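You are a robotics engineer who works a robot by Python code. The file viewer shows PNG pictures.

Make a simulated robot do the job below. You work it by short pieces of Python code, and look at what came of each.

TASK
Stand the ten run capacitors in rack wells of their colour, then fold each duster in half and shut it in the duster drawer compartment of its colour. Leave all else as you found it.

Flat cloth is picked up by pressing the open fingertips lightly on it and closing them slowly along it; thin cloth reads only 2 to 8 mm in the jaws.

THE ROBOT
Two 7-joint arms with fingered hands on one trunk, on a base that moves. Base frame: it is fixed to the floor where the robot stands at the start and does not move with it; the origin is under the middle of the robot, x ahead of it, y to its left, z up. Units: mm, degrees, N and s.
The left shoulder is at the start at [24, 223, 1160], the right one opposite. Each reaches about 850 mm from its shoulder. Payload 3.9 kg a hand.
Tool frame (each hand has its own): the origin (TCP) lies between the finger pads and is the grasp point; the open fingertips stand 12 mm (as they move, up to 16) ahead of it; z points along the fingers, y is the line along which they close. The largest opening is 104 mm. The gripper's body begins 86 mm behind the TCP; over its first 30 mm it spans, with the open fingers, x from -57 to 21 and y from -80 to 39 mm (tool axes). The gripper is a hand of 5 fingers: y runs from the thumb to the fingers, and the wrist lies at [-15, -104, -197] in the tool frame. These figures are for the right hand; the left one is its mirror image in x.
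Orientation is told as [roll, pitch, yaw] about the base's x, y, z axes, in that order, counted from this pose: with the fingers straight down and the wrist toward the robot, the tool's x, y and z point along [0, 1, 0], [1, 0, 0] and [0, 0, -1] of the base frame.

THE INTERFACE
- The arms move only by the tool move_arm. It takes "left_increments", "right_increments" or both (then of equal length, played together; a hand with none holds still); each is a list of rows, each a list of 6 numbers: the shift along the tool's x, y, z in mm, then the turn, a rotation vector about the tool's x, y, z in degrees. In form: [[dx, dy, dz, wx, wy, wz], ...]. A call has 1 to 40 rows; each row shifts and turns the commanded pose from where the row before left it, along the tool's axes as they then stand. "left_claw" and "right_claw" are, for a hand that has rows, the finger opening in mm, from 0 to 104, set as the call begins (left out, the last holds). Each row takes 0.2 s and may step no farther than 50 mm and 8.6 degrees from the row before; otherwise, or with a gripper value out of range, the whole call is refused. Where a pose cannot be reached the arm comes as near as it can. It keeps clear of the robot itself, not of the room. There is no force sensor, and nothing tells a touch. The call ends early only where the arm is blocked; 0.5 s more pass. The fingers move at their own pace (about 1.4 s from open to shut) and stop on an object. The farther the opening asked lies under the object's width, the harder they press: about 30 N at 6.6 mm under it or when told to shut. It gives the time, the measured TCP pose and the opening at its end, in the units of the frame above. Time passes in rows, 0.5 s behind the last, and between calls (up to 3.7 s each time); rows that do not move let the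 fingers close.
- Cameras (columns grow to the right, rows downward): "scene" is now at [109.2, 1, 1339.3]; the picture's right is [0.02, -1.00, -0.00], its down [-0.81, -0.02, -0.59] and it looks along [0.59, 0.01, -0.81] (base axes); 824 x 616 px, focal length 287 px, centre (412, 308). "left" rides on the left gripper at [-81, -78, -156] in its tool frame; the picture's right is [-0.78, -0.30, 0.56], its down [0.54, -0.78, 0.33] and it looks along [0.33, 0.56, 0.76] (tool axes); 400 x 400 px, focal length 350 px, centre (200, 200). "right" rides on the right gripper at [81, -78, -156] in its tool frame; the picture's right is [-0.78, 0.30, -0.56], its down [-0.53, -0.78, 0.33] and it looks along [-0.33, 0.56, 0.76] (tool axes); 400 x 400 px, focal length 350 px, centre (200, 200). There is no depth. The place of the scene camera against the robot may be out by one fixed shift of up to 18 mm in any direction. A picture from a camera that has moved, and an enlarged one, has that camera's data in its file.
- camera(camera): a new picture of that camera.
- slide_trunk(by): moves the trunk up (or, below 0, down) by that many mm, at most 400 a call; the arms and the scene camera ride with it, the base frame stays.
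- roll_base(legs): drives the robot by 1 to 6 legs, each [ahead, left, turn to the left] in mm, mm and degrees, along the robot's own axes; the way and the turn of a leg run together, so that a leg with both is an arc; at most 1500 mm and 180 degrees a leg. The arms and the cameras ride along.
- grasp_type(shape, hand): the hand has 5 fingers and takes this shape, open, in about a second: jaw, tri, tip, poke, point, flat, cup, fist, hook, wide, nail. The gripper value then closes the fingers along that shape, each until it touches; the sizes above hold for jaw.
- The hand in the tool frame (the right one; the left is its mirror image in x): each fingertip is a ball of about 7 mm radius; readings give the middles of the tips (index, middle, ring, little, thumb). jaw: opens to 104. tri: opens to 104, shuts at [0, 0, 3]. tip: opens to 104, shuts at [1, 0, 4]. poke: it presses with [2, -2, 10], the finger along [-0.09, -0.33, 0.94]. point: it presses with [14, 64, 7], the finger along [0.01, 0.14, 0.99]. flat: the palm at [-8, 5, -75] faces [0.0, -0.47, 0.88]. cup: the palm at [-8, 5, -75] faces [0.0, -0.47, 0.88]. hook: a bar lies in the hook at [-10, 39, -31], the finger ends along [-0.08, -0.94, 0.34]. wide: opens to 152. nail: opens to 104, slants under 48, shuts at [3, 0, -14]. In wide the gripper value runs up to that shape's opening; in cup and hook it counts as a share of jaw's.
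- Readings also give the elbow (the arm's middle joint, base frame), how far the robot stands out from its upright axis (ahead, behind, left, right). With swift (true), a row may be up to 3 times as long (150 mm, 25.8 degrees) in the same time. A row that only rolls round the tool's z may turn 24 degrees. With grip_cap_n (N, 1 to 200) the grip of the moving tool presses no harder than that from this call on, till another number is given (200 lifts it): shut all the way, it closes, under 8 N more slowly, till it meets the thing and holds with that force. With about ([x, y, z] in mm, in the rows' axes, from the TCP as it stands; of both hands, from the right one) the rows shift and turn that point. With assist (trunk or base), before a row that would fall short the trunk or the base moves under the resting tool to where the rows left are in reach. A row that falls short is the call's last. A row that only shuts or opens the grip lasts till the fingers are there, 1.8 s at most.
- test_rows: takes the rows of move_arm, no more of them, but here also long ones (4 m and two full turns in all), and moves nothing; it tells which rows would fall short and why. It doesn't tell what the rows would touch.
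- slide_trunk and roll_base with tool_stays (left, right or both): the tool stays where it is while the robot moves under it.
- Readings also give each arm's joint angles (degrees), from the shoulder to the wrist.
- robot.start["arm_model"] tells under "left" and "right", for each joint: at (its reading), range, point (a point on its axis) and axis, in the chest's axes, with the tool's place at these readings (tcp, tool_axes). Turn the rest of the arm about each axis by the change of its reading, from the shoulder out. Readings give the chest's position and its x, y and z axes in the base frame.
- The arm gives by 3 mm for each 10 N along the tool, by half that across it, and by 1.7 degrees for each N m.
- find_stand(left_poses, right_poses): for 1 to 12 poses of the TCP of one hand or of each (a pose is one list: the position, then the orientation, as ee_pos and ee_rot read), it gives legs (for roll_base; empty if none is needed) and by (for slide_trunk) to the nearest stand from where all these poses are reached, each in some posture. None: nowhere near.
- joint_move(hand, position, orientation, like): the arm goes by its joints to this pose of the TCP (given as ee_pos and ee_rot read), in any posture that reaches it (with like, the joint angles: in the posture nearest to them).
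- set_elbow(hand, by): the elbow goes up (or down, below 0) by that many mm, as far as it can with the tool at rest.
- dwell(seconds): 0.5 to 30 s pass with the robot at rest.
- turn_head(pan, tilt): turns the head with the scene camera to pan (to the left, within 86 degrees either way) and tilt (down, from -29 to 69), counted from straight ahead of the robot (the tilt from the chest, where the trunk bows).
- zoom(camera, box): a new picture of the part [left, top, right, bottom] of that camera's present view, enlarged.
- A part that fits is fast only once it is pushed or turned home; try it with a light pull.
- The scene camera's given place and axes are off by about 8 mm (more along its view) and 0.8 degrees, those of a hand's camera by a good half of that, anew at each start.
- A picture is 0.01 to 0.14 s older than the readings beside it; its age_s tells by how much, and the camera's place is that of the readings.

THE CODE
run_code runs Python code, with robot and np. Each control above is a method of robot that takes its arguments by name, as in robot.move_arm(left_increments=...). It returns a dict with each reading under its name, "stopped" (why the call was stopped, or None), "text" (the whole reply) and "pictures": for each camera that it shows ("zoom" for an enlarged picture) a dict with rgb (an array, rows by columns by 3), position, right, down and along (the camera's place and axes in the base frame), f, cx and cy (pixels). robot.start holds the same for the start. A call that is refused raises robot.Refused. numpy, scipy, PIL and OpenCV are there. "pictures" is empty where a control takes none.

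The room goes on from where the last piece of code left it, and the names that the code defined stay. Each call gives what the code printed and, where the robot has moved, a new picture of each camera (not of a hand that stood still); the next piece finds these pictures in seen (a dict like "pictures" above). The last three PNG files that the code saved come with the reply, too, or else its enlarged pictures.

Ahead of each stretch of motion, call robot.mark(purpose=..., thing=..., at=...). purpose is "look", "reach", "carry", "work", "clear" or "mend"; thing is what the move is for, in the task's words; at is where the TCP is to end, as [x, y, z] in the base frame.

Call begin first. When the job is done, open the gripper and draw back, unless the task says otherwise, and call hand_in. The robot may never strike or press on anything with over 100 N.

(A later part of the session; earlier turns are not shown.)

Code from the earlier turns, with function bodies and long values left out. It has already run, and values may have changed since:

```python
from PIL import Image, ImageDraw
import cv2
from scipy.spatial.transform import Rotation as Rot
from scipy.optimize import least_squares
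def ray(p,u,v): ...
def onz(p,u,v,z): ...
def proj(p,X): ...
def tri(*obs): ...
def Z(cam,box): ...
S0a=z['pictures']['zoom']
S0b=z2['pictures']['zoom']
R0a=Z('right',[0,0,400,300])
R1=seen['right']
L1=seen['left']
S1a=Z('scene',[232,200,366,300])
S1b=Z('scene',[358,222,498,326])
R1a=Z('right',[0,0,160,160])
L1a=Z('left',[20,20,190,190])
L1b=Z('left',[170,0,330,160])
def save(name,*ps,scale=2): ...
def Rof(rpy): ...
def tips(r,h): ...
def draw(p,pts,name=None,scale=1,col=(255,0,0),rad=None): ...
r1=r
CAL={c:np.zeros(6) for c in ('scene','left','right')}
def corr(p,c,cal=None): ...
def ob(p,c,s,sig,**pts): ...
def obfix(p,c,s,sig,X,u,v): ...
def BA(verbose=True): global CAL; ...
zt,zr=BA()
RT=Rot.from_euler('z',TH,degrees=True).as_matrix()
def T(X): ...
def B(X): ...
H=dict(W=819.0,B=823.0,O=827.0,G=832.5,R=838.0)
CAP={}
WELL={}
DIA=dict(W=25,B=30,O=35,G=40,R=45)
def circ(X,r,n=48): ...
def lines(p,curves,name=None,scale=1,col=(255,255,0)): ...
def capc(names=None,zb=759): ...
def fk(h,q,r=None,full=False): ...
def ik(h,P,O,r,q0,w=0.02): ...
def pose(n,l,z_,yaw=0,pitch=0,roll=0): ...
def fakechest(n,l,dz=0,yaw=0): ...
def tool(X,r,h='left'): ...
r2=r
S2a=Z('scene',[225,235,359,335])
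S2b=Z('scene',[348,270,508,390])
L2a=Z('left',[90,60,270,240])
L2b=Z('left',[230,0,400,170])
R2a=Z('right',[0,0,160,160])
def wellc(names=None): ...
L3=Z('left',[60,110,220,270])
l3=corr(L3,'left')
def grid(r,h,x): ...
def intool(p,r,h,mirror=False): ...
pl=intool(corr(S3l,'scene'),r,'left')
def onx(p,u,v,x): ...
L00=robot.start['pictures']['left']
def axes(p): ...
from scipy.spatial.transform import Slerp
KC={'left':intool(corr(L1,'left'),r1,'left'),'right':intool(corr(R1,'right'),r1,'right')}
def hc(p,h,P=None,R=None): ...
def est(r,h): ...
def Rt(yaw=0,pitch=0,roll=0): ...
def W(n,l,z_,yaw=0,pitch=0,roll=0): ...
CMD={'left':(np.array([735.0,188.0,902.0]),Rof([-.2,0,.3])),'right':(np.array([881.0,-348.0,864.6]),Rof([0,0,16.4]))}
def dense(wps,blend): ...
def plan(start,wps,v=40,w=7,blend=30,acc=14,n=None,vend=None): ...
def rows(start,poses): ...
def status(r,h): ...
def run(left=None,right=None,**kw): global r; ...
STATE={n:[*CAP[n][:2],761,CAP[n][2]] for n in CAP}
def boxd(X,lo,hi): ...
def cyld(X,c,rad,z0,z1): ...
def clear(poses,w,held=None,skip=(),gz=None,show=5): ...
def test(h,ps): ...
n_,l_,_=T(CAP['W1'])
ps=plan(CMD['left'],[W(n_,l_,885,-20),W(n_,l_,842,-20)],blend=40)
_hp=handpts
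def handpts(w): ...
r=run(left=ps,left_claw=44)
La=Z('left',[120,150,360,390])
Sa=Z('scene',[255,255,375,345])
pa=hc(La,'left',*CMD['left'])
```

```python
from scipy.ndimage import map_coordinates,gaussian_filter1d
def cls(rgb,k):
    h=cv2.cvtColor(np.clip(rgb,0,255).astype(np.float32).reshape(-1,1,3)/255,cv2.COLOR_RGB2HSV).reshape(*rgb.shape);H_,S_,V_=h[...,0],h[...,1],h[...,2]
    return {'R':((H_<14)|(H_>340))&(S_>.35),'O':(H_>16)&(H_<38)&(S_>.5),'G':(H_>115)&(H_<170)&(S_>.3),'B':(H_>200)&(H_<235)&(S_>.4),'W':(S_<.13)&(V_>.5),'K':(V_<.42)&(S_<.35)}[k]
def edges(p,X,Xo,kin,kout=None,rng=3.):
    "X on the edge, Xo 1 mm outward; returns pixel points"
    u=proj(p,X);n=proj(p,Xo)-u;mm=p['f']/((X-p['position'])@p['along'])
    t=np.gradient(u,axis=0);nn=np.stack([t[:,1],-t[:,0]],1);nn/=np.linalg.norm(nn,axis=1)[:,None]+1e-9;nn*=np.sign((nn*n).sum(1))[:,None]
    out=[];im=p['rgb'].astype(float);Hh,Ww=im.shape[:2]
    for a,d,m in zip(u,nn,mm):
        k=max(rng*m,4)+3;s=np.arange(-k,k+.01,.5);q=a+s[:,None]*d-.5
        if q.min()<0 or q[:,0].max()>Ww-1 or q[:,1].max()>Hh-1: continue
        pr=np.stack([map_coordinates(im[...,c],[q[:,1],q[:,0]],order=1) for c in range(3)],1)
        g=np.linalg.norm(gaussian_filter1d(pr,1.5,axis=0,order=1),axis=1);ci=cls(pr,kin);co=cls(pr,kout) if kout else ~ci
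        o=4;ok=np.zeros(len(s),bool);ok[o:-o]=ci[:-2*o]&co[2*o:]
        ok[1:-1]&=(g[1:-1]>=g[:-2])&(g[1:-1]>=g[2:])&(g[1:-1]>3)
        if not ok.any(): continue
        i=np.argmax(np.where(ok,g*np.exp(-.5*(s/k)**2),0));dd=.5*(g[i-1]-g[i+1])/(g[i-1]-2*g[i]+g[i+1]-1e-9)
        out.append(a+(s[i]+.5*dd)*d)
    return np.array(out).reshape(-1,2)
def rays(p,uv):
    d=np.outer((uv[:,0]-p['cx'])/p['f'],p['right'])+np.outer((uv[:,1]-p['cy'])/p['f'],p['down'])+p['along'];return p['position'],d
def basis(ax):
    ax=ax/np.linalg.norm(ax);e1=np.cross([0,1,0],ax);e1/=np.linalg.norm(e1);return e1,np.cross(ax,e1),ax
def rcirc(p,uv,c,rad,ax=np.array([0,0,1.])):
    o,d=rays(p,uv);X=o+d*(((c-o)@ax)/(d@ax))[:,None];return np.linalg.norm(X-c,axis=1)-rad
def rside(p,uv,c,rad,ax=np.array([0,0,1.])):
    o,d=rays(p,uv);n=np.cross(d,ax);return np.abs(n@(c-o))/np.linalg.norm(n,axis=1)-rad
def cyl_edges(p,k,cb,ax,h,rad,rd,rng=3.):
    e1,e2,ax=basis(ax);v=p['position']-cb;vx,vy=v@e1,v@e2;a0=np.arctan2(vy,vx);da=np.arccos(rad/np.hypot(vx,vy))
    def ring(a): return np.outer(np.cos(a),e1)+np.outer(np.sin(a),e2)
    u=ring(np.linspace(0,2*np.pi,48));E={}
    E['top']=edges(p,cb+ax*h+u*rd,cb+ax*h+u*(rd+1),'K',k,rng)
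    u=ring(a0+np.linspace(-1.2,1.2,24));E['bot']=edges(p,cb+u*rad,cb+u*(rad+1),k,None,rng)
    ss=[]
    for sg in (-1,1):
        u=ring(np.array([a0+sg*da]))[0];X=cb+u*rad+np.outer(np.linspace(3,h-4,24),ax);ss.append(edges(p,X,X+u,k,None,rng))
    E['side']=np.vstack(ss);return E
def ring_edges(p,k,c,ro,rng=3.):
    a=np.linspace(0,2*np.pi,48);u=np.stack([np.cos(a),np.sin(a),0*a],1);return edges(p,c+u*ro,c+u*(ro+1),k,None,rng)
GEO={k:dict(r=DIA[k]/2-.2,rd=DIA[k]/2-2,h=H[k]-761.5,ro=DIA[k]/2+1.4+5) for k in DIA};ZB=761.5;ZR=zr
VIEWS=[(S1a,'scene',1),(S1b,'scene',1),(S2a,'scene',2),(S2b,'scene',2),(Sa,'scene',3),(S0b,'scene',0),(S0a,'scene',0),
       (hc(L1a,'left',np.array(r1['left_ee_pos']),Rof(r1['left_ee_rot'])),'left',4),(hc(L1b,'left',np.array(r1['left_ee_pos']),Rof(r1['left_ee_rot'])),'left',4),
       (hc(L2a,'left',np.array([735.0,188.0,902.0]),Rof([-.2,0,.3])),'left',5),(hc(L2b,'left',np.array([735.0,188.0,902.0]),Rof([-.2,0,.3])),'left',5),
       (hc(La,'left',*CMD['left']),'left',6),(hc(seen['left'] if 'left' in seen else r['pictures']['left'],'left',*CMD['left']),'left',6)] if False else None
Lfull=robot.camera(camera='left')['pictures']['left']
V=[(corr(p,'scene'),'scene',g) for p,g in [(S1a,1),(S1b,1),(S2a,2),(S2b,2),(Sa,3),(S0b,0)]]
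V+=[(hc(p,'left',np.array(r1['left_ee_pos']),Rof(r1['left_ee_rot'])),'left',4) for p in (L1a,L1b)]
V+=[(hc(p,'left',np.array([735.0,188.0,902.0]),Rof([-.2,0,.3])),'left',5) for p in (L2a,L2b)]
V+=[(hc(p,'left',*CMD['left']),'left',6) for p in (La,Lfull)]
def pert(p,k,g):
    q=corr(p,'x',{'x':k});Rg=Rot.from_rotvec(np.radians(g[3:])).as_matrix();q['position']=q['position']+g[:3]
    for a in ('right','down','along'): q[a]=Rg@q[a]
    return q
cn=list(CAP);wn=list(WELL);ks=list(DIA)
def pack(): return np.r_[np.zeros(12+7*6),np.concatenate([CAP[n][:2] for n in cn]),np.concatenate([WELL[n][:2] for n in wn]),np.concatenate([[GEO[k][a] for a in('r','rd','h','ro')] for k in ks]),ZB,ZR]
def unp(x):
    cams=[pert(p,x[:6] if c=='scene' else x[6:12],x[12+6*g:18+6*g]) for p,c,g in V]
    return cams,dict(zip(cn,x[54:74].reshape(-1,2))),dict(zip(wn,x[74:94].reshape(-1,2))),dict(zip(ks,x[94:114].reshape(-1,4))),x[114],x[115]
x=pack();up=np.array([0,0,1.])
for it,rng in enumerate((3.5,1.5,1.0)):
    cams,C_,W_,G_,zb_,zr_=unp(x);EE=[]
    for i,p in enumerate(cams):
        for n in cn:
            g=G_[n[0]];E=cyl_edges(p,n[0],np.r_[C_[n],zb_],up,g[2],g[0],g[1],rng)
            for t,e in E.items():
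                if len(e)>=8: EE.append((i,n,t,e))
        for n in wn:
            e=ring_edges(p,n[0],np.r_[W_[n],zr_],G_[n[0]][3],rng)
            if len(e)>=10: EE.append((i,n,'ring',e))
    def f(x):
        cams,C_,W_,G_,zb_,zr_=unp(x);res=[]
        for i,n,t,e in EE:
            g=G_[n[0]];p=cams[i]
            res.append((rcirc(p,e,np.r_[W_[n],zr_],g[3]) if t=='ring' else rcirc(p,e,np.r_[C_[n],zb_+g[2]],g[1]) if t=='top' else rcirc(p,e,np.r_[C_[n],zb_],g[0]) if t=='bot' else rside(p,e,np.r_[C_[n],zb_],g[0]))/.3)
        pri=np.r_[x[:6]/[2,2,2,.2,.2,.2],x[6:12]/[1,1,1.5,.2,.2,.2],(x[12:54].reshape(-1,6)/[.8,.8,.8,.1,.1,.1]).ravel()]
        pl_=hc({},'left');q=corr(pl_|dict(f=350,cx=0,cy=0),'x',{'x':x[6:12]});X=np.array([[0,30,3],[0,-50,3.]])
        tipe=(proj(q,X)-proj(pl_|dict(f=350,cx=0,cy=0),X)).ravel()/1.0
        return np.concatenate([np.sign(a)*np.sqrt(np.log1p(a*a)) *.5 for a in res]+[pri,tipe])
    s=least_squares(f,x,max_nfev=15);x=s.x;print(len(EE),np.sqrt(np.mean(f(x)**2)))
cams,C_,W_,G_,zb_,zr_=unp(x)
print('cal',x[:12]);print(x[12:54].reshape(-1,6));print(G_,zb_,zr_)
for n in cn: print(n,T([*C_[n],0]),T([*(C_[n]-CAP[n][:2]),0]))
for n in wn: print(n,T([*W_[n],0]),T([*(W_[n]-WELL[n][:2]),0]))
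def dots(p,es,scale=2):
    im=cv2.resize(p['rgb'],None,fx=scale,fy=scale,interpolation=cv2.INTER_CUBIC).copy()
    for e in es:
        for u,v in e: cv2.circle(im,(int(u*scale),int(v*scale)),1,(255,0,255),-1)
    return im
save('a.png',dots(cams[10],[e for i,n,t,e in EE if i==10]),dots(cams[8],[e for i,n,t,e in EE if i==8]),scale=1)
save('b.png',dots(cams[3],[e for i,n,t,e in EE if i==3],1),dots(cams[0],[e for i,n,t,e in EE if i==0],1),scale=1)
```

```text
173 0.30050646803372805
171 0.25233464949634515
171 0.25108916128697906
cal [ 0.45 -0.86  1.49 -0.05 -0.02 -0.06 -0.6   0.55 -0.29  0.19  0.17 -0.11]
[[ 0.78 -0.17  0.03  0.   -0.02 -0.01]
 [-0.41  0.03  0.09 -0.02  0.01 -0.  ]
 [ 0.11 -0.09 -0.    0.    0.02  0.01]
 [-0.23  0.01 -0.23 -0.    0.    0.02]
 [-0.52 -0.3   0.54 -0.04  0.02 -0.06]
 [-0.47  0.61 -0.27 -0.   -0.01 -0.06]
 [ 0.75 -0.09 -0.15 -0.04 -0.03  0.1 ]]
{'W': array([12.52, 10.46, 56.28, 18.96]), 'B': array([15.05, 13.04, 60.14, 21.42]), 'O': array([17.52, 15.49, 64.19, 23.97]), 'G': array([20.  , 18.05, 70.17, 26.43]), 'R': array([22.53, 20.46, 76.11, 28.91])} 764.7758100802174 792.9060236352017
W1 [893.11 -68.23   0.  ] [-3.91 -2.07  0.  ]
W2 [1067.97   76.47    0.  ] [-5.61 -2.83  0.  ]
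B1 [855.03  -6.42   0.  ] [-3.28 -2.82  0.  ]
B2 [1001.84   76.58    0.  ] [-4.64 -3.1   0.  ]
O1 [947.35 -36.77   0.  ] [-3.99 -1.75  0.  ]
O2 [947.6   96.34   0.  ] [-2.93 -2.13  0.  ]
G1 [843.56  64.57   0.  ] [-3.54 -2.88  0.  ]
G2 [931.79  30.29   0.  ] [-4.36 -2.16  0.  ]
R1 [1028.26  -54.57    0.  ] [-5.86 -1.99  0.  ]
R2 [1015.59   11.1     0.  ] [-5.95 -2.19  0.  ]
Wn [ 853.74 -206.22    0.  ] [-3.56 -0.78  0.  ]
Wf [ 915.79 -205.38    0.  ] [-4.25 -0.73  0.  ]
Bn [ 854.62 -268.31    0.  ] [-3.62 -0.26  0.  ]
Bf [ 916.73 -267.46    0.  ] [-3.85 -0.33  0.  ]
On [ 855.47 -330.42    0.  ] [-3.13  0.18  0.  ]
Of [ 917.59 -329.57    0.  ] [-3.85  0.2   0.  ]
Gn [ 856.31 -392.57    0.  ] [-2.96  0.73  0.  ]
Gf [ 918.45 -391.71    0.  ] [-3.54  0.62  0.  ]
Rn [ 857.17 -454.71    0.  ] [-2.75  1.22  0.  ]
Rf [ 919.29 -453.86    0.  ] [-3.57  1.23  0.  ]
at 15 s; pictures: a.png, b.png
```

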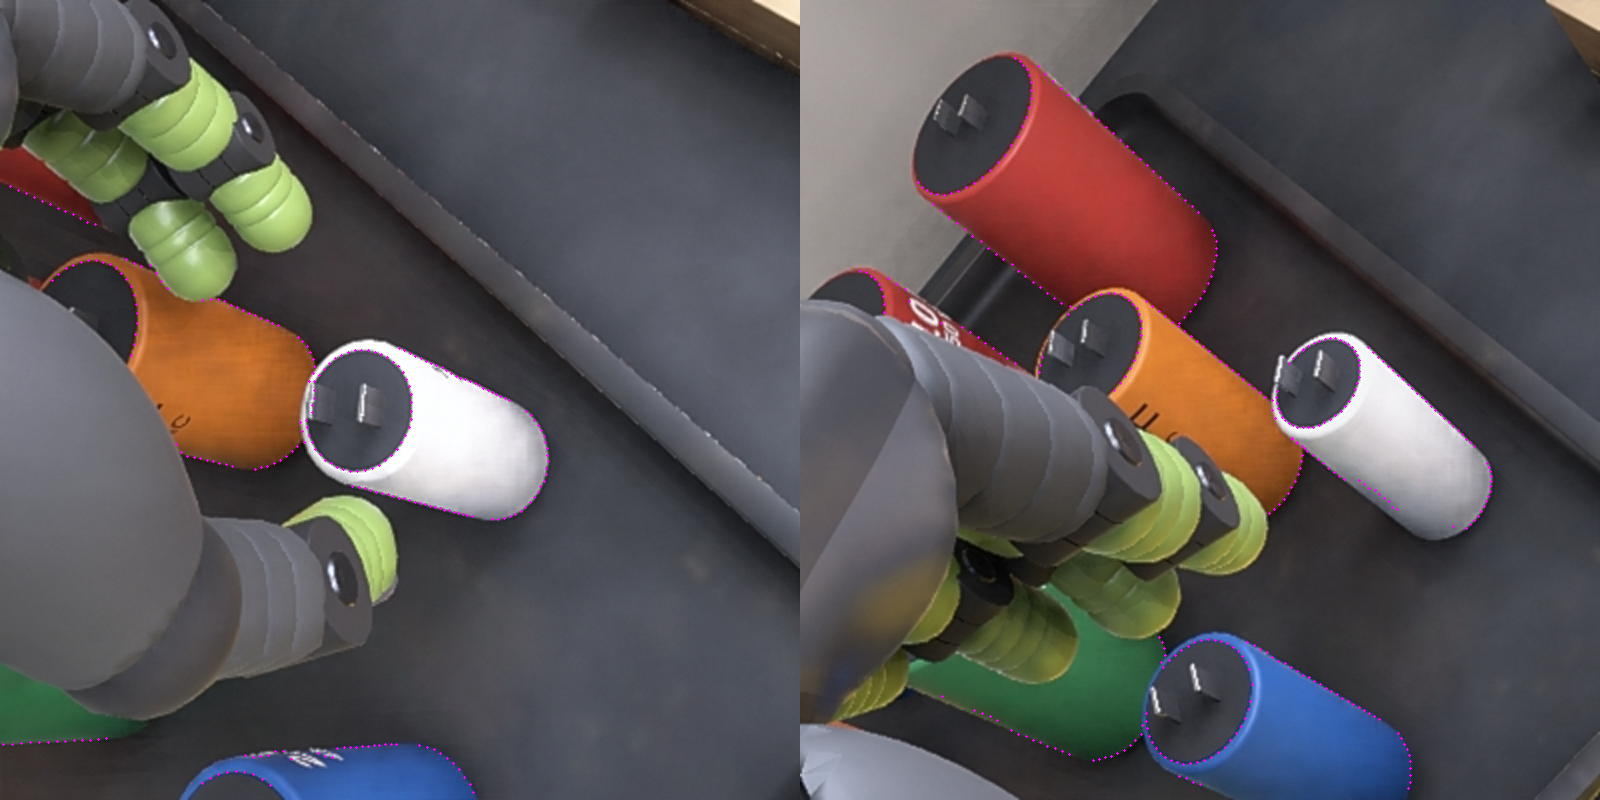

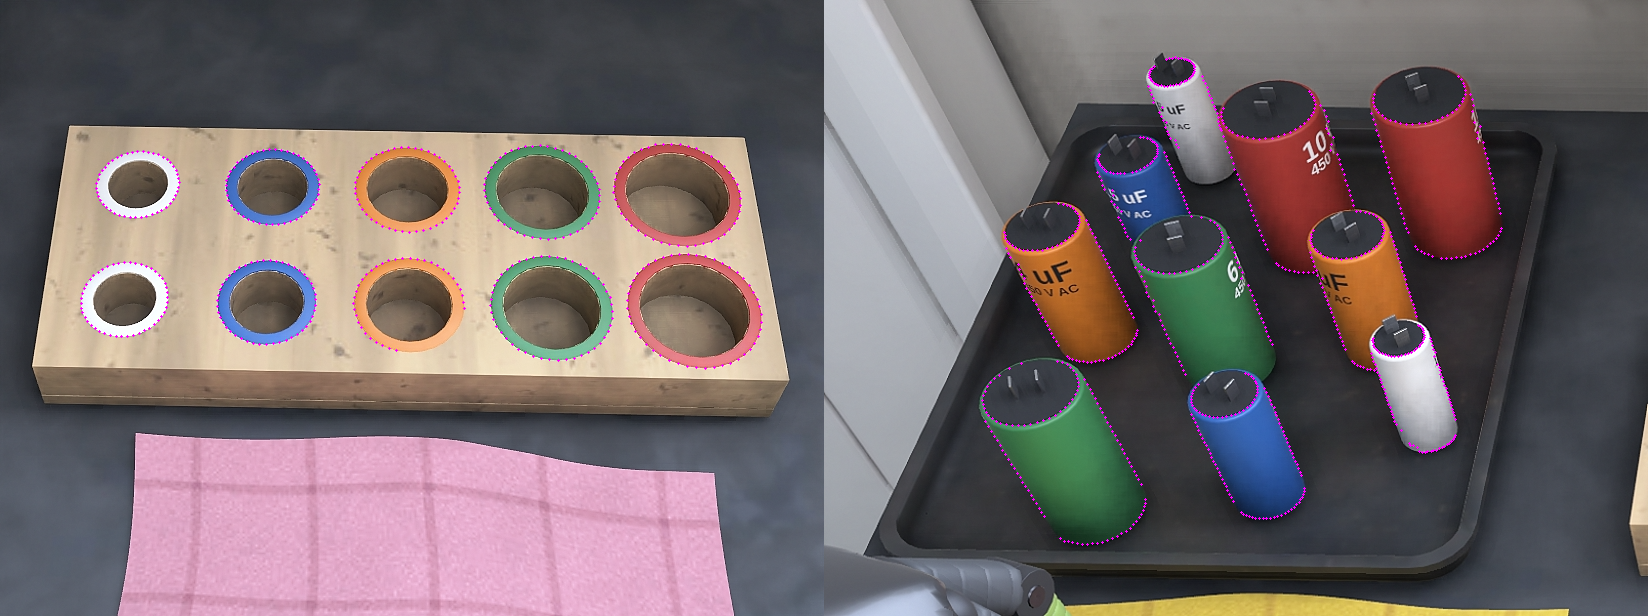

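```python
CAL['scene']=CAL['scene']+x[:6]
KC['left']=corr(KC['left'],'x',{'x':x[6:12]})
ZB,ZR=764.8,792.9
for k in ks: GEO[k]=dict(r=DIA[k]/2,rd=DIA[k]/2-2.02,h=G_[k][2],ro=DIA[k]/2+6.45)
for n in cn: CAP[n]=np.r_[C_[n],ZB+GEO[n[0]]['h']]
for n in wn: WELL[n]=np.r_[W_[n],ZR]
STATE={n:[*CAP[n][:2],763,CAP[n][2]] for n in CAP}
_src_clear=clear
def clear(poses,w,held=None,skip=(),gz=None,show=4):
    S=handpts(w);nh=len(S)
    if held:
        rad=DIA[held[0]]/2;a=np.linspace(0,2*np.pi,16,endpoint=False)
        S=np.vstack([S]+[np.stack([rad*np.cos(a),rad*np.sin(a),0*a+z_,0*a],1) for z_ in np.linspace(0,gz,5)])
    best={}
    for i in range(len(poses)-1):
      for t in (0,.33,.66,1):
        P=poses[i][0]*(1-t)+poses[i+1][0]*t;R=poses[i+(t>.5)][1]
        X=P+S[:,:3]@R.T;XT=T(X);d={}
        d['sill']=boxd(XT,[957,-1500,951],[1200,-139,981])-S[:,3];d['wall']=1145-XT[:,0]-S[:,3]
        d['rack']=(boxd(XT,[818,-492,700],[953,-169,793])-S[:,3])
        for n,(x_,y_,z0,z1) in STATE.items():
            if n==held or n in skip: continue
            d[n]=np.minimum(cyld(X,[x_,y_],DIA[n[0]]/2,z0,z1),cyld(X,[x_,y_],8,z1,z1+9))-S[:,3]
        for k,v in d.items():
            if k not in best or v.min()<best[k][0]: best[k]=(round(float(v.min()),1),i,int(v.argmin()))
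    return sorted(best.items(),key=lambda kv:kv[1][0])[:show]
GZ=dict(W=810,B=812,O=815,G=820,R=824)
def gpose(n,yaw,z_=None):
    R=Rt(yaw);P=np.r_[CAP[n][:2],GZ[n[0]] if z_ is None else z_]-R@np.array([.3,.8,0]);return P,R
def upz(p,dz): return (p[0]+[0,0,dz],p[1])
def fitcyl(p,k,cb,ax,free_tilt=True,zs=1.0,rngs=(3.5,1.5,1.)):
    g=GEO[k];cb0=np.array(cb,float);e1,e2,a0=basis(np.array(ax,float));x=np.zeros(5)
    def u(x):
        a=a0+e1*x[3]/57.3+e2*x[4]/57.3;return cb0+x[:3],a/np.linalg.norm(a)
    for rng in rngs:
        c_,a=u(x);E=cyl_edges(p,k,c_,a,g['h'],g['r'],g['rd'],rng)
        def f(x):
            c_,a=u(x);e=np.r_[rcirc(p,E['top'],c_+a*g['h'],g['rd'],a),rcirc(p,E['bot'],c_,g['r'],a),rside(p,E['side'],c_,g['r'],a)]/.25
            return np.r_[np.sign(e)*np.sqrt(np.log1p(e*e))*.5,x[:2]/10,x[2]/zs,x[3:]/(5 if free_tilt else .05)]
        x=least_squares(f,x).x
    c_,a=u(x);return c_,a,E
def fitring(p,k,c0,zs=.7,rngs=(3.5,1.5,1.)):
    x=np.zeros(3);ro=GEO[k]['ro']
    for rng in rngs:
        e=ring_edges(p,k,c0+x,ro,rng)
        if len(e)<8: return None,e
        def f(x):
            d=rcirc(p,e,c0+x,ro)/.25;return np.r_[np.sign(d)*np.sqrt(np.log1p(d*d))*.5,x[:2]/10,x[2]/zs]
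        x=least_squares(f,x).x
    return c0+x,e
BOX=[110,160,350,400]
g=gpose('W1',-20);ps=plan(CMD['left'],[upz(g,18),g],v=20,acc=10,blend=10);print(len(ps),clear([CMD['left']]+ps,44))
r=run(left=ps)
p=hc(Z('left',BOX),'left',*CMD['left']);c_,a_,E=fitcyl(p,'W',[*CAP['W1'][:2],ZB],up,False)
print('bottom in tool',(c_-CMD['left'][0])@CMD['left'][1],{k:len(v) for k,v in E.items()})
Image.fromarray(dots(p,E.values())).save('a.png')
```

```text
4 [('W1', (9.1, 3, 7)), ('O1', (11.3, 3, 16)), ('B1', (25.6, 3, 29)), ('G2', (40.2, 3, 67))]
left T [893.4 -70.1 810.8] read-cmd [ 1.2 -1.8  0.8] fk-cmd [-1.2 -0.1  0.6] rot [0.  0.  0.2] open 44.3 q [23.9, 32.8, -19.3, 105.9, 35.9, -75.6, 6.5] stopped None t 16.2
bottom in tool [-0.2   0.39 44.96] {'top': 42, 'bot': 24, 'side': 48}
at 16 s; pictures: scene, left, a.png
```

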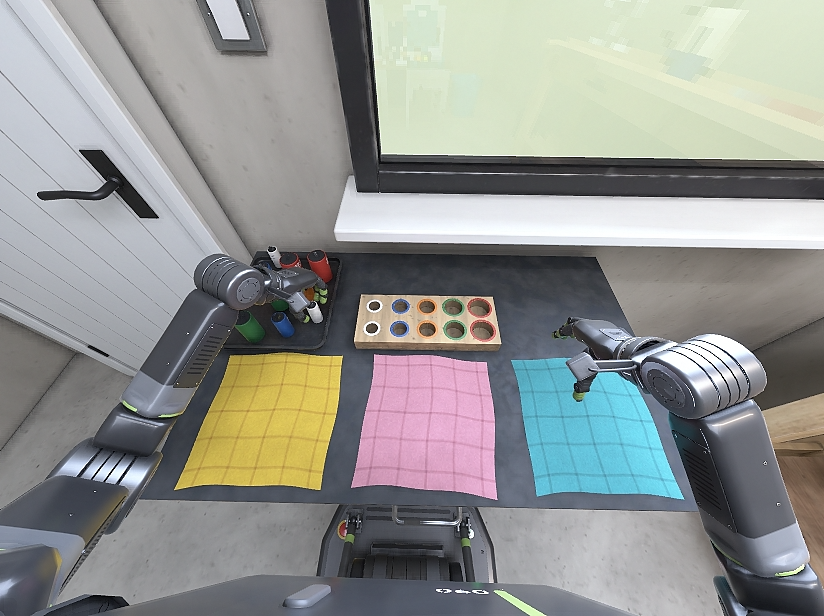

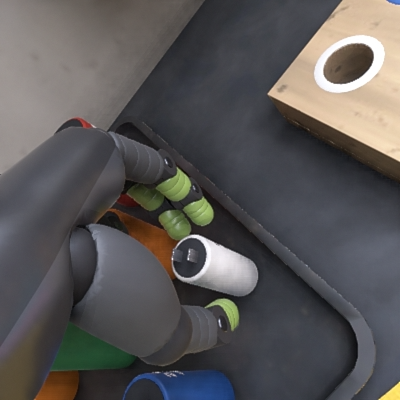

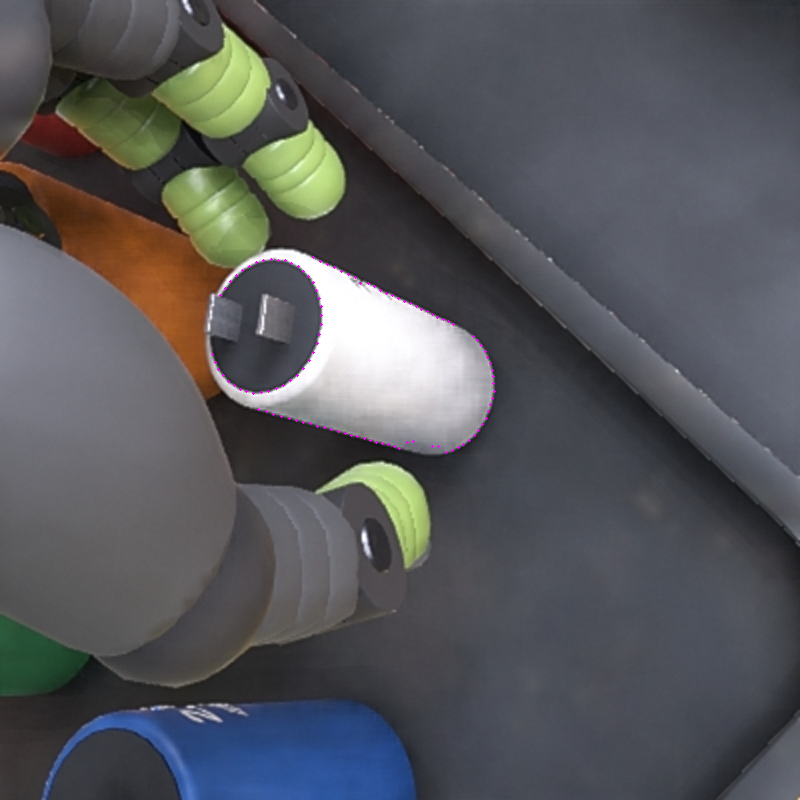

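```python
def wpose(w,yaw,off,zbot):
    "tool pose that puts the held bottom (off, tool frame) over well w at height zbot"
    R=Rt(yaw);return np.r_[WELL[w][:2],zbot]-R@off,R
off=(c_-CMD['left'][0])@CMD['left'][1]
e=wpose('Wf',-10,off,ZR+8)
ps=plan(CMD['left'],[upz(CMD['left'],56),upz(e,14),e],blend=[25,14],v=36,acc=12,vend=8)
print(len(ps),clear([CMD['left']]+ps,25,'W1',gz=47))
robot.mark(purpose='carry',thing='white run capacitor',at=upz(e,-36)[0].round().tolist())
r=run(left=[CMD['left']]+ps,left_claw=0,grip_cap_n=12)
print(r['left_fingertips'])
def look_well(k,w,off):
    global p
    P,R=CMD['left'];p=hc(Z('left',BOX),'left',P,R)
    c_,a_,E=fitcyl(p,k,P+R@off,up,True,zs=1.0);cw,e=fitring(p,k,WELL[w])
    print('held bottom (tool)',(c_-P)@R,'tilt deg (n,l)',np.degrees(T(a_)[:2]),{k:len(v) for k,v in E.items()})
    print('well-model',None if cw is None else T(cw-WELL[w]),len(e),'well-bottom',None if cw is None else T(cw-c_))
    Image.fromarray(dots(p,list(E.values())+[e])).save('a.png');return c_,a_,cw
c_,a_,cw=look_well('W','Wf',off)
Sx=Z('scene',[325,250,445,340]);Image.fromarray(Sx['rgb']).save('b.png')
```

```text
9 [('sill', (5.1, 6, 51)), ('rack', (5.9, 8, 132)), ('O1', (11.8, 0, 64)), ('B1', (29.5, 0, 29))]
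left T [ 917.1 -205.6  847.4] read-cmd [ 1.6 -0.4  1.5] fk-cmd [-1.  -0.4  1.8] rot [ 0.2  0.1 -0.2] open 17.6 q [36.2, 14.9, -33.2, 103.1, 15.7, -88.7, 26.8] stopped None t 20.2
[[-8.9, 12.9, 4.2], [9.0, 14.6, 3.1], [24.7, -4.4, -65.9], [36.8, -5.4, -69.8], [-0.3, -18.7, 3.7]]
held bottom (tool) [ 3.7  -1.97 45.34] tilt deg (n,l) [ 0.81 -5.04] {'top': 42, 'bot': 19, 'side': 22}
well-model [-1.57 -0.2  -0.19] 36 well-bottom [ 0.08 -4.46 -7.8 ]
at 20 s; pictures: scene, left, a.png, b.png
```

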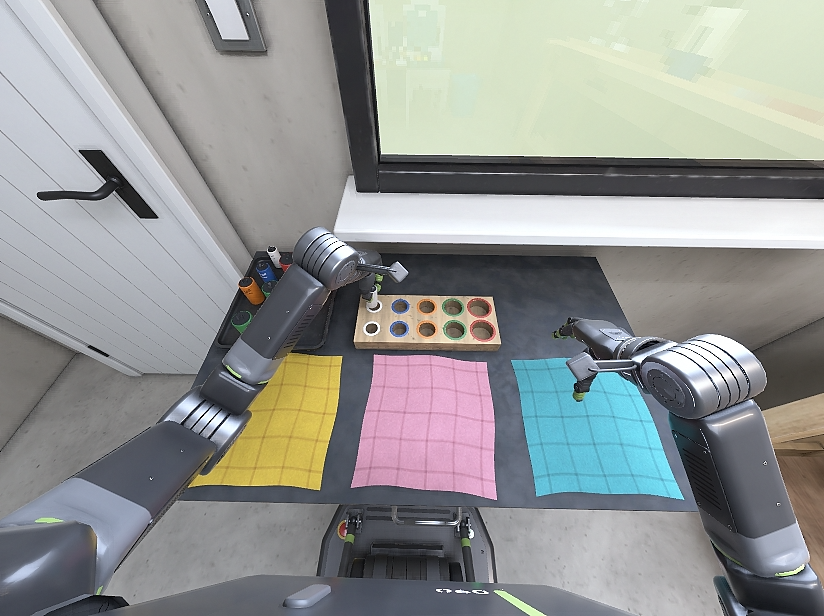

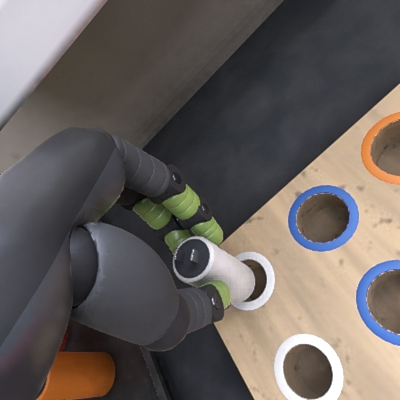

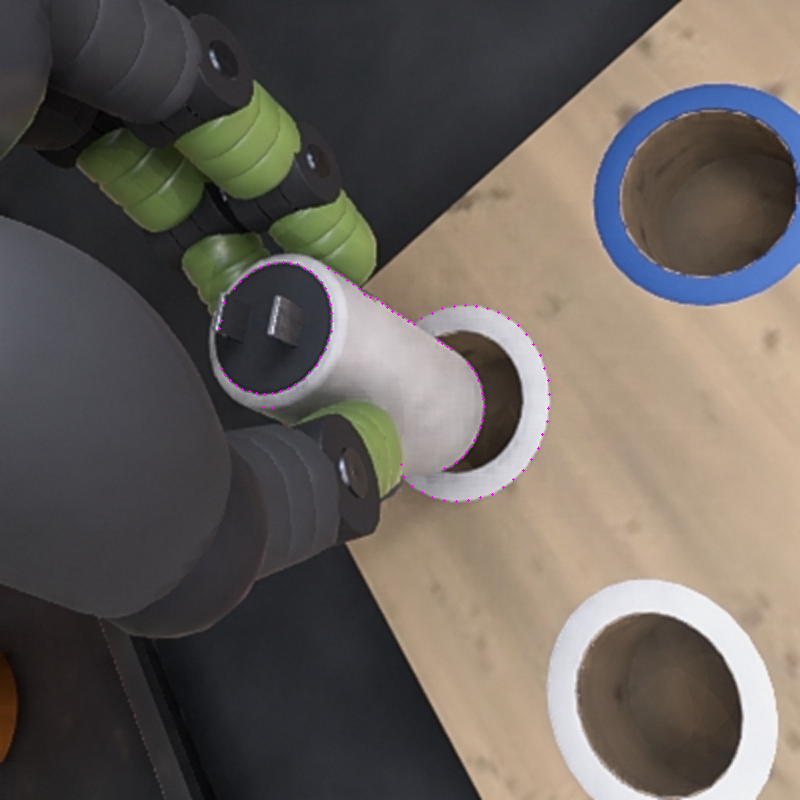

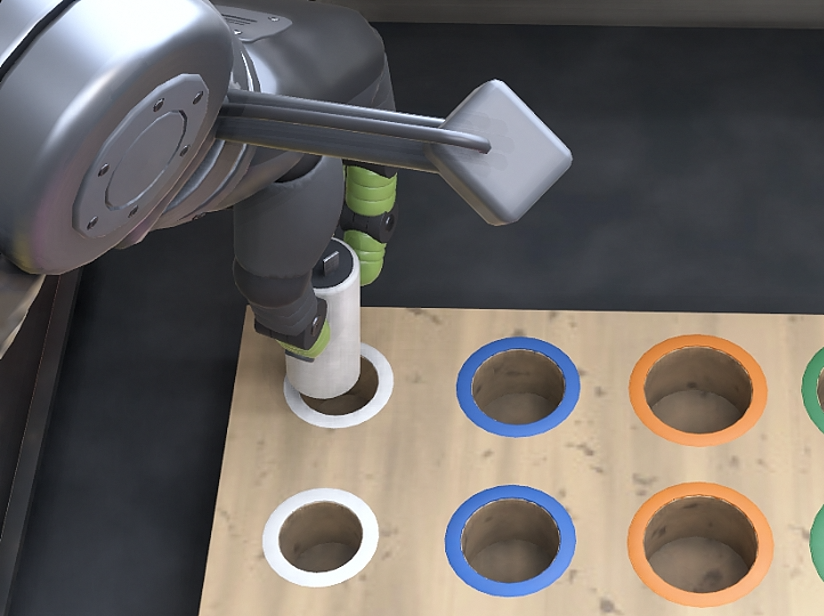

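```python
ps_=corr(Sx,'scene')
c2,a2,E2=fitcyl(ps_,'W',c_,a_,True,zs=.5);cw2,e2=fitring(ps_,'W',WELL['Wf'])
print(T(c2-c_),np.degrees(T(a2)[:2]),T(cw2-WELL['Wf']),T(cw2-c2))
def cylc(cb,ax,k):
    e1,e2,ax=basis(ax);a=np.linspace(0,2*np.pi,49);u=np.outer(np.cos(a),e1)+np.outer(np.sin(a),e2);g=GEO[k]
    return [cb+u*g['r'],cb+ax*g['h']+u*g['rd']]
Image.fromarray(dots(dict(ps_,rgb=lines(ps_,cylc(c_,a_,'W')+[circ(cw,GEO['W']['ro'])])),list(E2.values()),2)[300:1000,300:1100]).save('a.png')
```

```text
[2.26 0.19 0.03] [ 0.93 -5.21] [ 0.38 -0.04 -0.  ] [-0.23 -4.48 -7.65]
at 20 s; pictures: a.png
```

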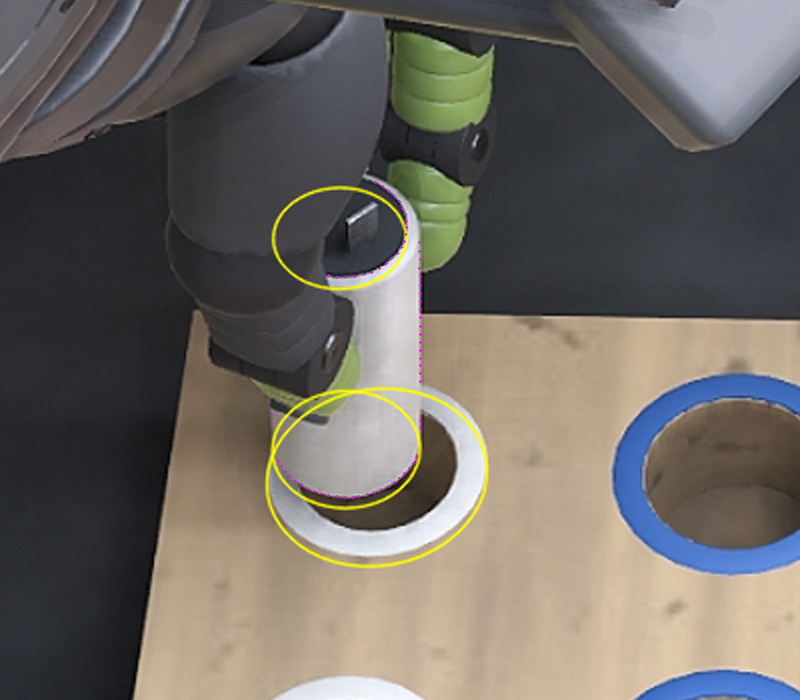

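```python
for w,(u,v) in (('Of',(698,391)),('Bf',(518,393)),('On',(700,535))):
    o,d=ray(ps_,u,v);c0=WELL[w];rr=DIA[w[0]]/2+1.5
    ts=np.linspace(500,900,4001);X=o+ts[:,None]*d;dd=np.linalg.norm(X[:,:2]-c0[:2],axis=1);i=np.where(dd<rr)[0][-1];print(w,ZR-X[i,2])
def insert_path(c_,a_,cw,depth=25.5):
    P,R=CMD['left'];ax=np.cross(a_,up);Q=Rot.from_rotvec(ax/np.linalg.norm(ax)*np.arccos(np.clip(a_[2],-1,1))).as_matrix()
    R2=Q@R;off=(c_-P)@R
    at=lambda dz:(cw+[0,0,dz]-R2@off,R2)
    big=np.linalg.norm((cw-c_)[:2])>1.0 or a_[2]<np.cos(np.radians(2))
    ps=[at(6),at(3.5),at(-1.5)] if big else [at(4),at(-1.5)]
    return ps+[at(-9),at(-17),at(-23),at(-depth)]
ps=insert_path(c_,a_,cw);print(clear([CMD['left']]+ps,20));print(np.array(rows(CMD['left'],ps)))
```

```text
Of 26.710845525435616
Bf 26.373338948411742
On 25.011160224417154
[('rack', (9.0, 6, 19)), ('sill', (15.4, 0, 51)), ('W1', (81.4, 6, 39)), ('O1', (104.1, 6, 38))]
[[-0.55 -0.48  1.61 -1.68 -4.83  0.  ]
 [ 0.21 -0.07  2.49  0.    0.    0.  ]
 [ 0.42 -0.15  4.98  0.    0.    0.  ]
 [ 0.63 -0.22  7.47  0.    0.    0.  ]
 [ 0.67 -0.23  7.97  0.    0.    0.  ]
 [ 0.51 -0.18  5.98  0.    0.    0.  ]
 [ 0.21 -0.07  2.49  0.    0.    0.  ]]
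at 20 s; pictures: none, as the robot has not moved
```

```python
DEP=23.8
ps=insert_path(c_,a_,cw,DEP);offh=(c_-CMD['left'][0])@CMD['left'][1]
r=run(left=ps)
def look_in(k,w):
    P,R=CMD['left'];p=hc(Z('left',BOX),'left',P,R)
    cw,e=fitring(p,k,WELL[w]);g=GEO[k]
    c_,a_,E=fitcyl(p,k,P+R@offh,up,True,zs=2.0)
    print('held bottom (tool)',(c_-P)@R,'was',offh,'tilt',np.degrees(T(a_)[:2]),'top z over ring',None if cw is None else (c_+a_*g['h'])[2]-cw[2],'want',g['h']-24.2,{k:len(v) for k,v in E.items()})
    Image.fromarray(dots(p,list(E.values())+[e])).save('a.png')
look_in('W','Wf')
```

```text
left T [ 915.3 -206.6  814.8] read-cmd [ 0.4 -1.   0.4] fk-cmd [-0.7 -0.   2.2] rot [-0.1 -0.  -0.2] open 17.6 q [30.9, 16.0, -31.0, 102.0, 17.0, -79.8, 26.6] stopped None t 22.1
held bottom (tool) [ 7.13  3.37 46.73] was [ 3.7  -1.97 45.34] tilt [-4.65 -1.67] top z over ring 30.60796246172231 want 32.0808020481937 {'top': 39, 'bot': 17, 'side': 25}
at 22 s; pictures: scene, left, a.png
```

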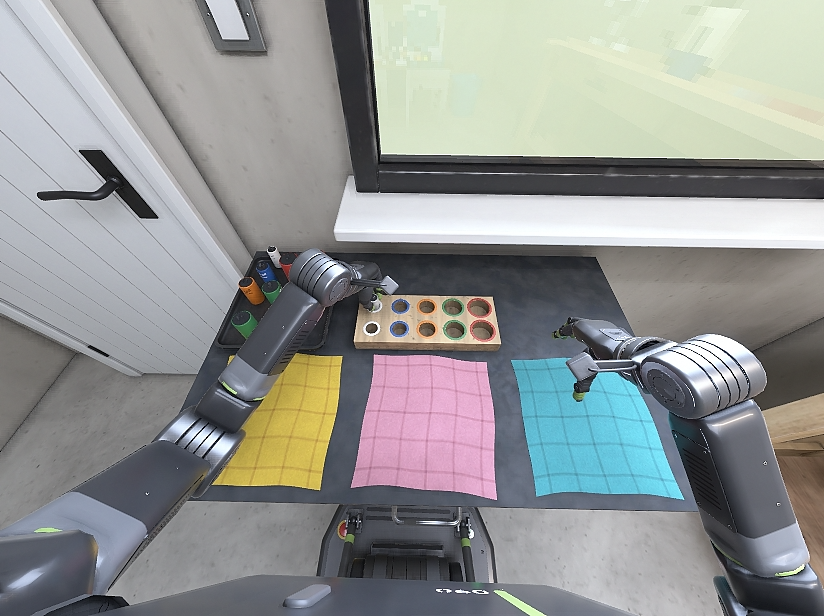

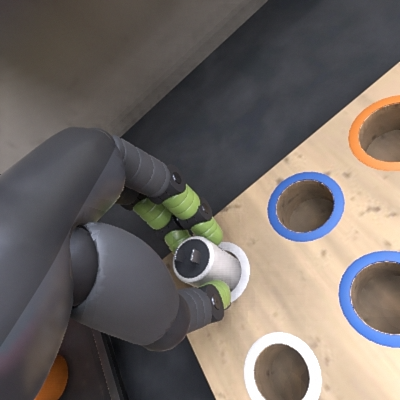

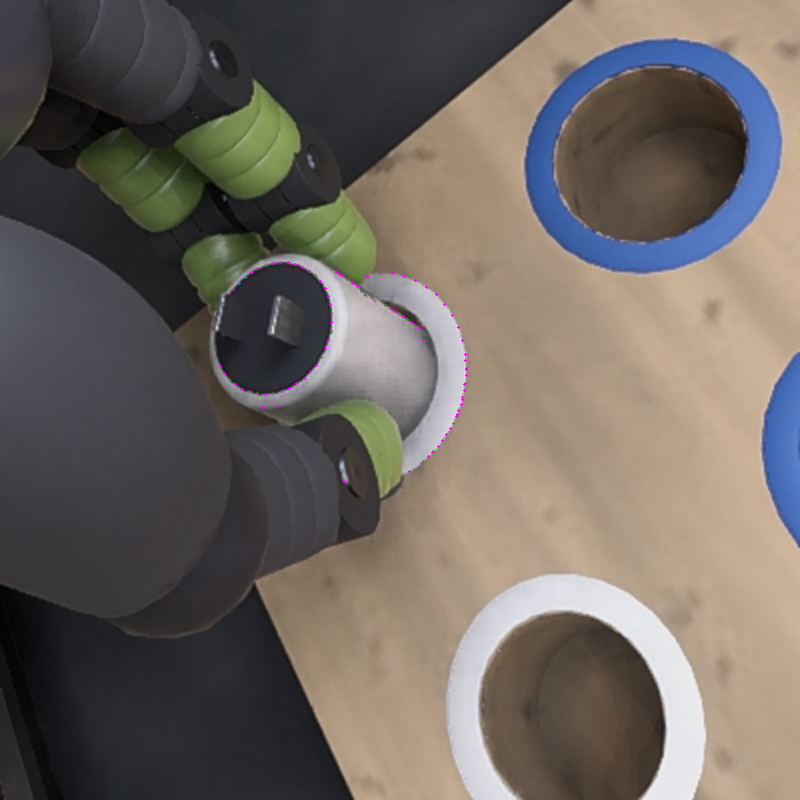

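```python
def placed(n,w): STATE[n]=[*WELL[w][:2],767,ZR-24.2+GEO[n[0]]['h']]
def reach_plan(prev,n,yaw,w,zt_=872,back=25,rise=36):
    P,R=CMD['left'];g=gpose(n,yaw)
    a=(P+[0,0,rise],R);Pm=T(P);Pg=T(g[0])
    wps=[a]
    if back:
        m=Pm+[-back,0,0];m[1]+=min(60,(Pg[1]-Pm[1])*.3);m[2]=zt_-4
        wps.append((B(m),Slerp([0,1],Rot.from_matrix([R,g[1]]))(.3).as_matrix()))
    wps+=[(np.r_[g[0][:2],zt_],g[1]),g]
    ps=plan(CMD['left'],wps,blend=[10]+([30] if back else [])+[24],v=42,acc=14,vend=9)
    print(len(ps),'rows',clear([CMD['left']]+ps,w,show=6));return ps
placed('W1','Wf')
ps=reach_plan('W1','B1',-10,48)
```

```text
11 rows [('B1', (8.0, 10, 7)), ('W1', (10.2, 0, 7)), ('rack', (10.5, 0, 31)), ('sill', (13.5, 3, 50)), ('G1', (16.1, 10, 67)), ('G2', (19.9, 10, 15))]
at 22 s; pictures: none, as the robot has not moved
```

```python
def do_reach(ps,n,w,name):
    global off
    robot.mark(purpose='reach',thing=name+' run capacitor',at=ps[-1][0].round().tolist())
    run(left=[CMD['left']]+ps,left_claw=w)
    P,R=CMD['left'];p=hc(Z('left',BOX),'left',P,R);c_,a_,E=fitcyl(p,n[0],[*CAP[n][:2],ZB],up,False)
    off=(c_-P)@R;print('bottom in tool',off,{k:len(v) for k,v in E.items()},r['left_fingertips'])
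    Image.fromarray(dots(p,E.values())).save('a.png');Image.fromarray(Z('scene',[348,270,508,390])['rgb']).save('b.png')
do_reach(ps,'B1',48,'blue')
```

```text
left T [855.6  -6.2 811.3] read-cmd [ 1.4  0.4 -0.7] fk-cmd [0.1 1.  1.2] rot [-0.2 -0.3 -0. ] open 47.6 q [13.0, 38.8, -9.6, 113.4, 35.2, -75.3, 12.7] stopped None t 26.5
bottom in tool [-0.93  0.7  46.46] {'top': 46, 'bot': 24, 'side': 38} [[-8.9, 31.0, 4.2], [8.2, 31.0, 3.8], [25.0, -6.8, -55.4], [37.2, -8.5, -61.9], [0.0, -31.8, 3.1]]
at 27 s; pictures: scene, left, a.png, b.png
```

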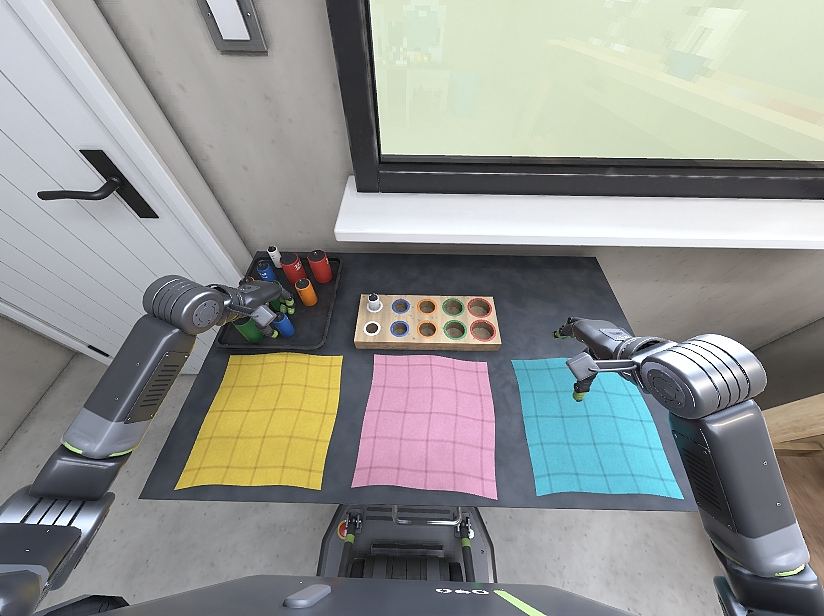

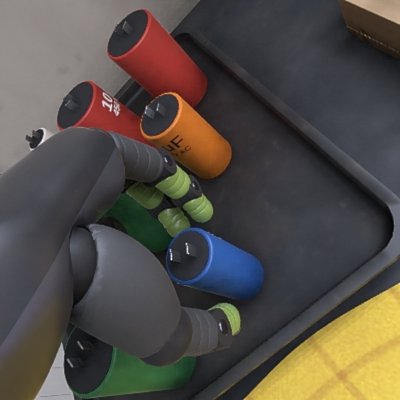

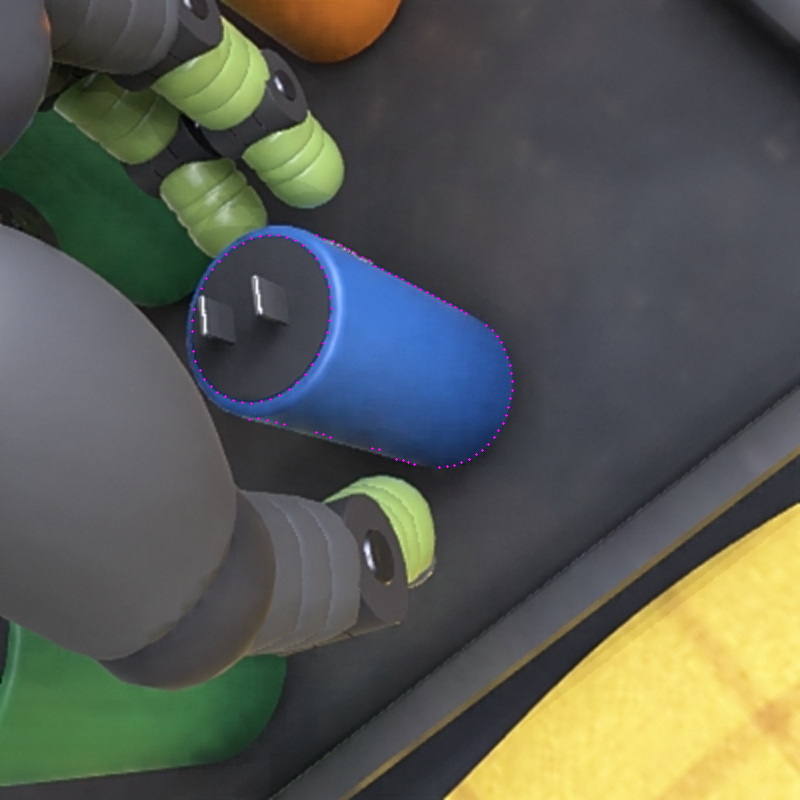

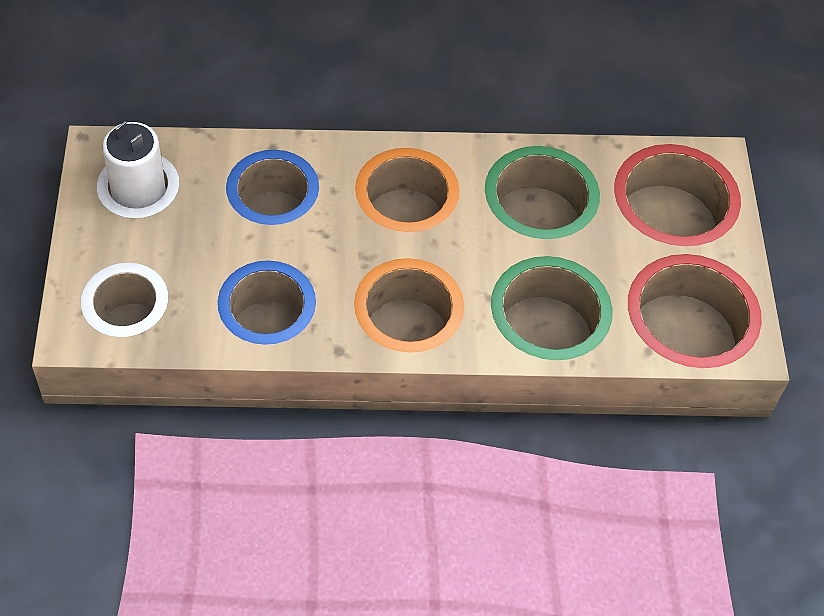

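```python
def carry_plan(n,w,yaw,via,lift=52,bias=(1.5,-1.5,0),hi=10,blend=None):
    global offp
    P,R=CMD['left'];offp=off+bias
    e=wpose(w,yaw,offp,ZR+8)
    wps=[upz(CMD['left'],lift)];sl_=Slerp([0,1],Rot.from_matrix([R,e[1]]))
    pts=[P]+[B([*v[:2],0]) for v in via]+[e[0]];d=np.cumsum([np.linalg.norm((b-a)[:2]) for a,b in zip(pts,pts[1:])]);d/=d[-1]
    for v,t in zip(via,d): wps.append((B([*v[:2],v[2] if len(v)>2 else e[0][2]+hi+4]),sl_(t).as_matrix()))
    wps+=[upz(e,hi),e]
    ps=plan(CMD['left'],wps,blend=blend or [25]+[45]*len(via)+[hi],v=40,acc=12,vend=8)
    print(len(ps),'rows',clear([CMD['left']]+ps,DIA[n[0]],n,gz=off[2]+2,show=6));return ps
def do_carry(ps,n,w,name):
    global c_,a_,cw
    robot.mark(purpose='carry',thing=name+' run capacitor',at=(ps[-1][0]-[0,0,32]).round().tolist())
    run(left=[CMD['left']]+ps,left_claw=0,grip_cap_n=12);print(r['left_fingertips'])
    c_,a_,cw=look_well(n[0],w,offp)
    q=corr(S2a,'scene');u,v=proj(corr(seen['scene'],'scene'),WELL[w]+[0,0,30])
    sx=corr(Z('scene',[u-60,v-45,u+60,v+45]),'scene')
    c2,a2,E2=fitcyl(sx,n[0],c_,a_,True,zs=.5);cw2,e2=fitring(sx,n[0],WELL[w])
    print('scene: tilt',np.degrees(T(a2)[:2]),'well-bottom',None if cw2 is None else T(cw2-c2),{k:len(v) for k,v in E2.items()},len(e2))
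    Image.fromarray(dots(sx,list(E2.values())+[e2],1)).save('b.png')
ps=carry_plan('B1','Bf',-8,[(852,-235)])
```

```text
13 rows [('rack', (5.9, 12, 132)), ('sill', (9.1, 11, 51)), ('G1', (16.1, 0, 67)), ('G2', (22.9, 0, 15)), ('W1', (27.6, 9, 117)), ('O1', (38.8, 0, 15))]
at 27 s; pictures: none, as the robot has not moved
```

```python
do_carry(ps,'B1','Bf','blue')
```

```text
left T [ 918.  -267.   847.7] read-cmd [0.5 1.2 0.3] fk-cmd [-1.3  1.   0.6] rot [0.1 0.2 0.1] open 21.7 q [44.3, 12.4, -46.8, 98.2, 15.3, -88.9, 40.9] stopped None t 31.3
[[-9.4, 16.3, 3.6], [9.4, 16.0, 3.4], [25.3, -4.5, -65.7], [36.9, -5.1, -70.1], [-0.5, -21.4, 3.1]]
held bottom (tool) [-0.43 -0.32 46.29] tilt deg (n,l) [-0.21 -0.9 ] {'top': 43, 'bot': 21, 'side': 23}
well-model [-0.84 -0.23 -0.17] 29 well-bottom [-1.18  0.83 -8.34]
scene: tilt [-0.08 -1.05] well-bottom [-1.2   0.38 -8.17] {'top': 15, 'bot': 23, 'side': 22} 35
at 31 s; pictures: scene, left, a.png, b.png
```

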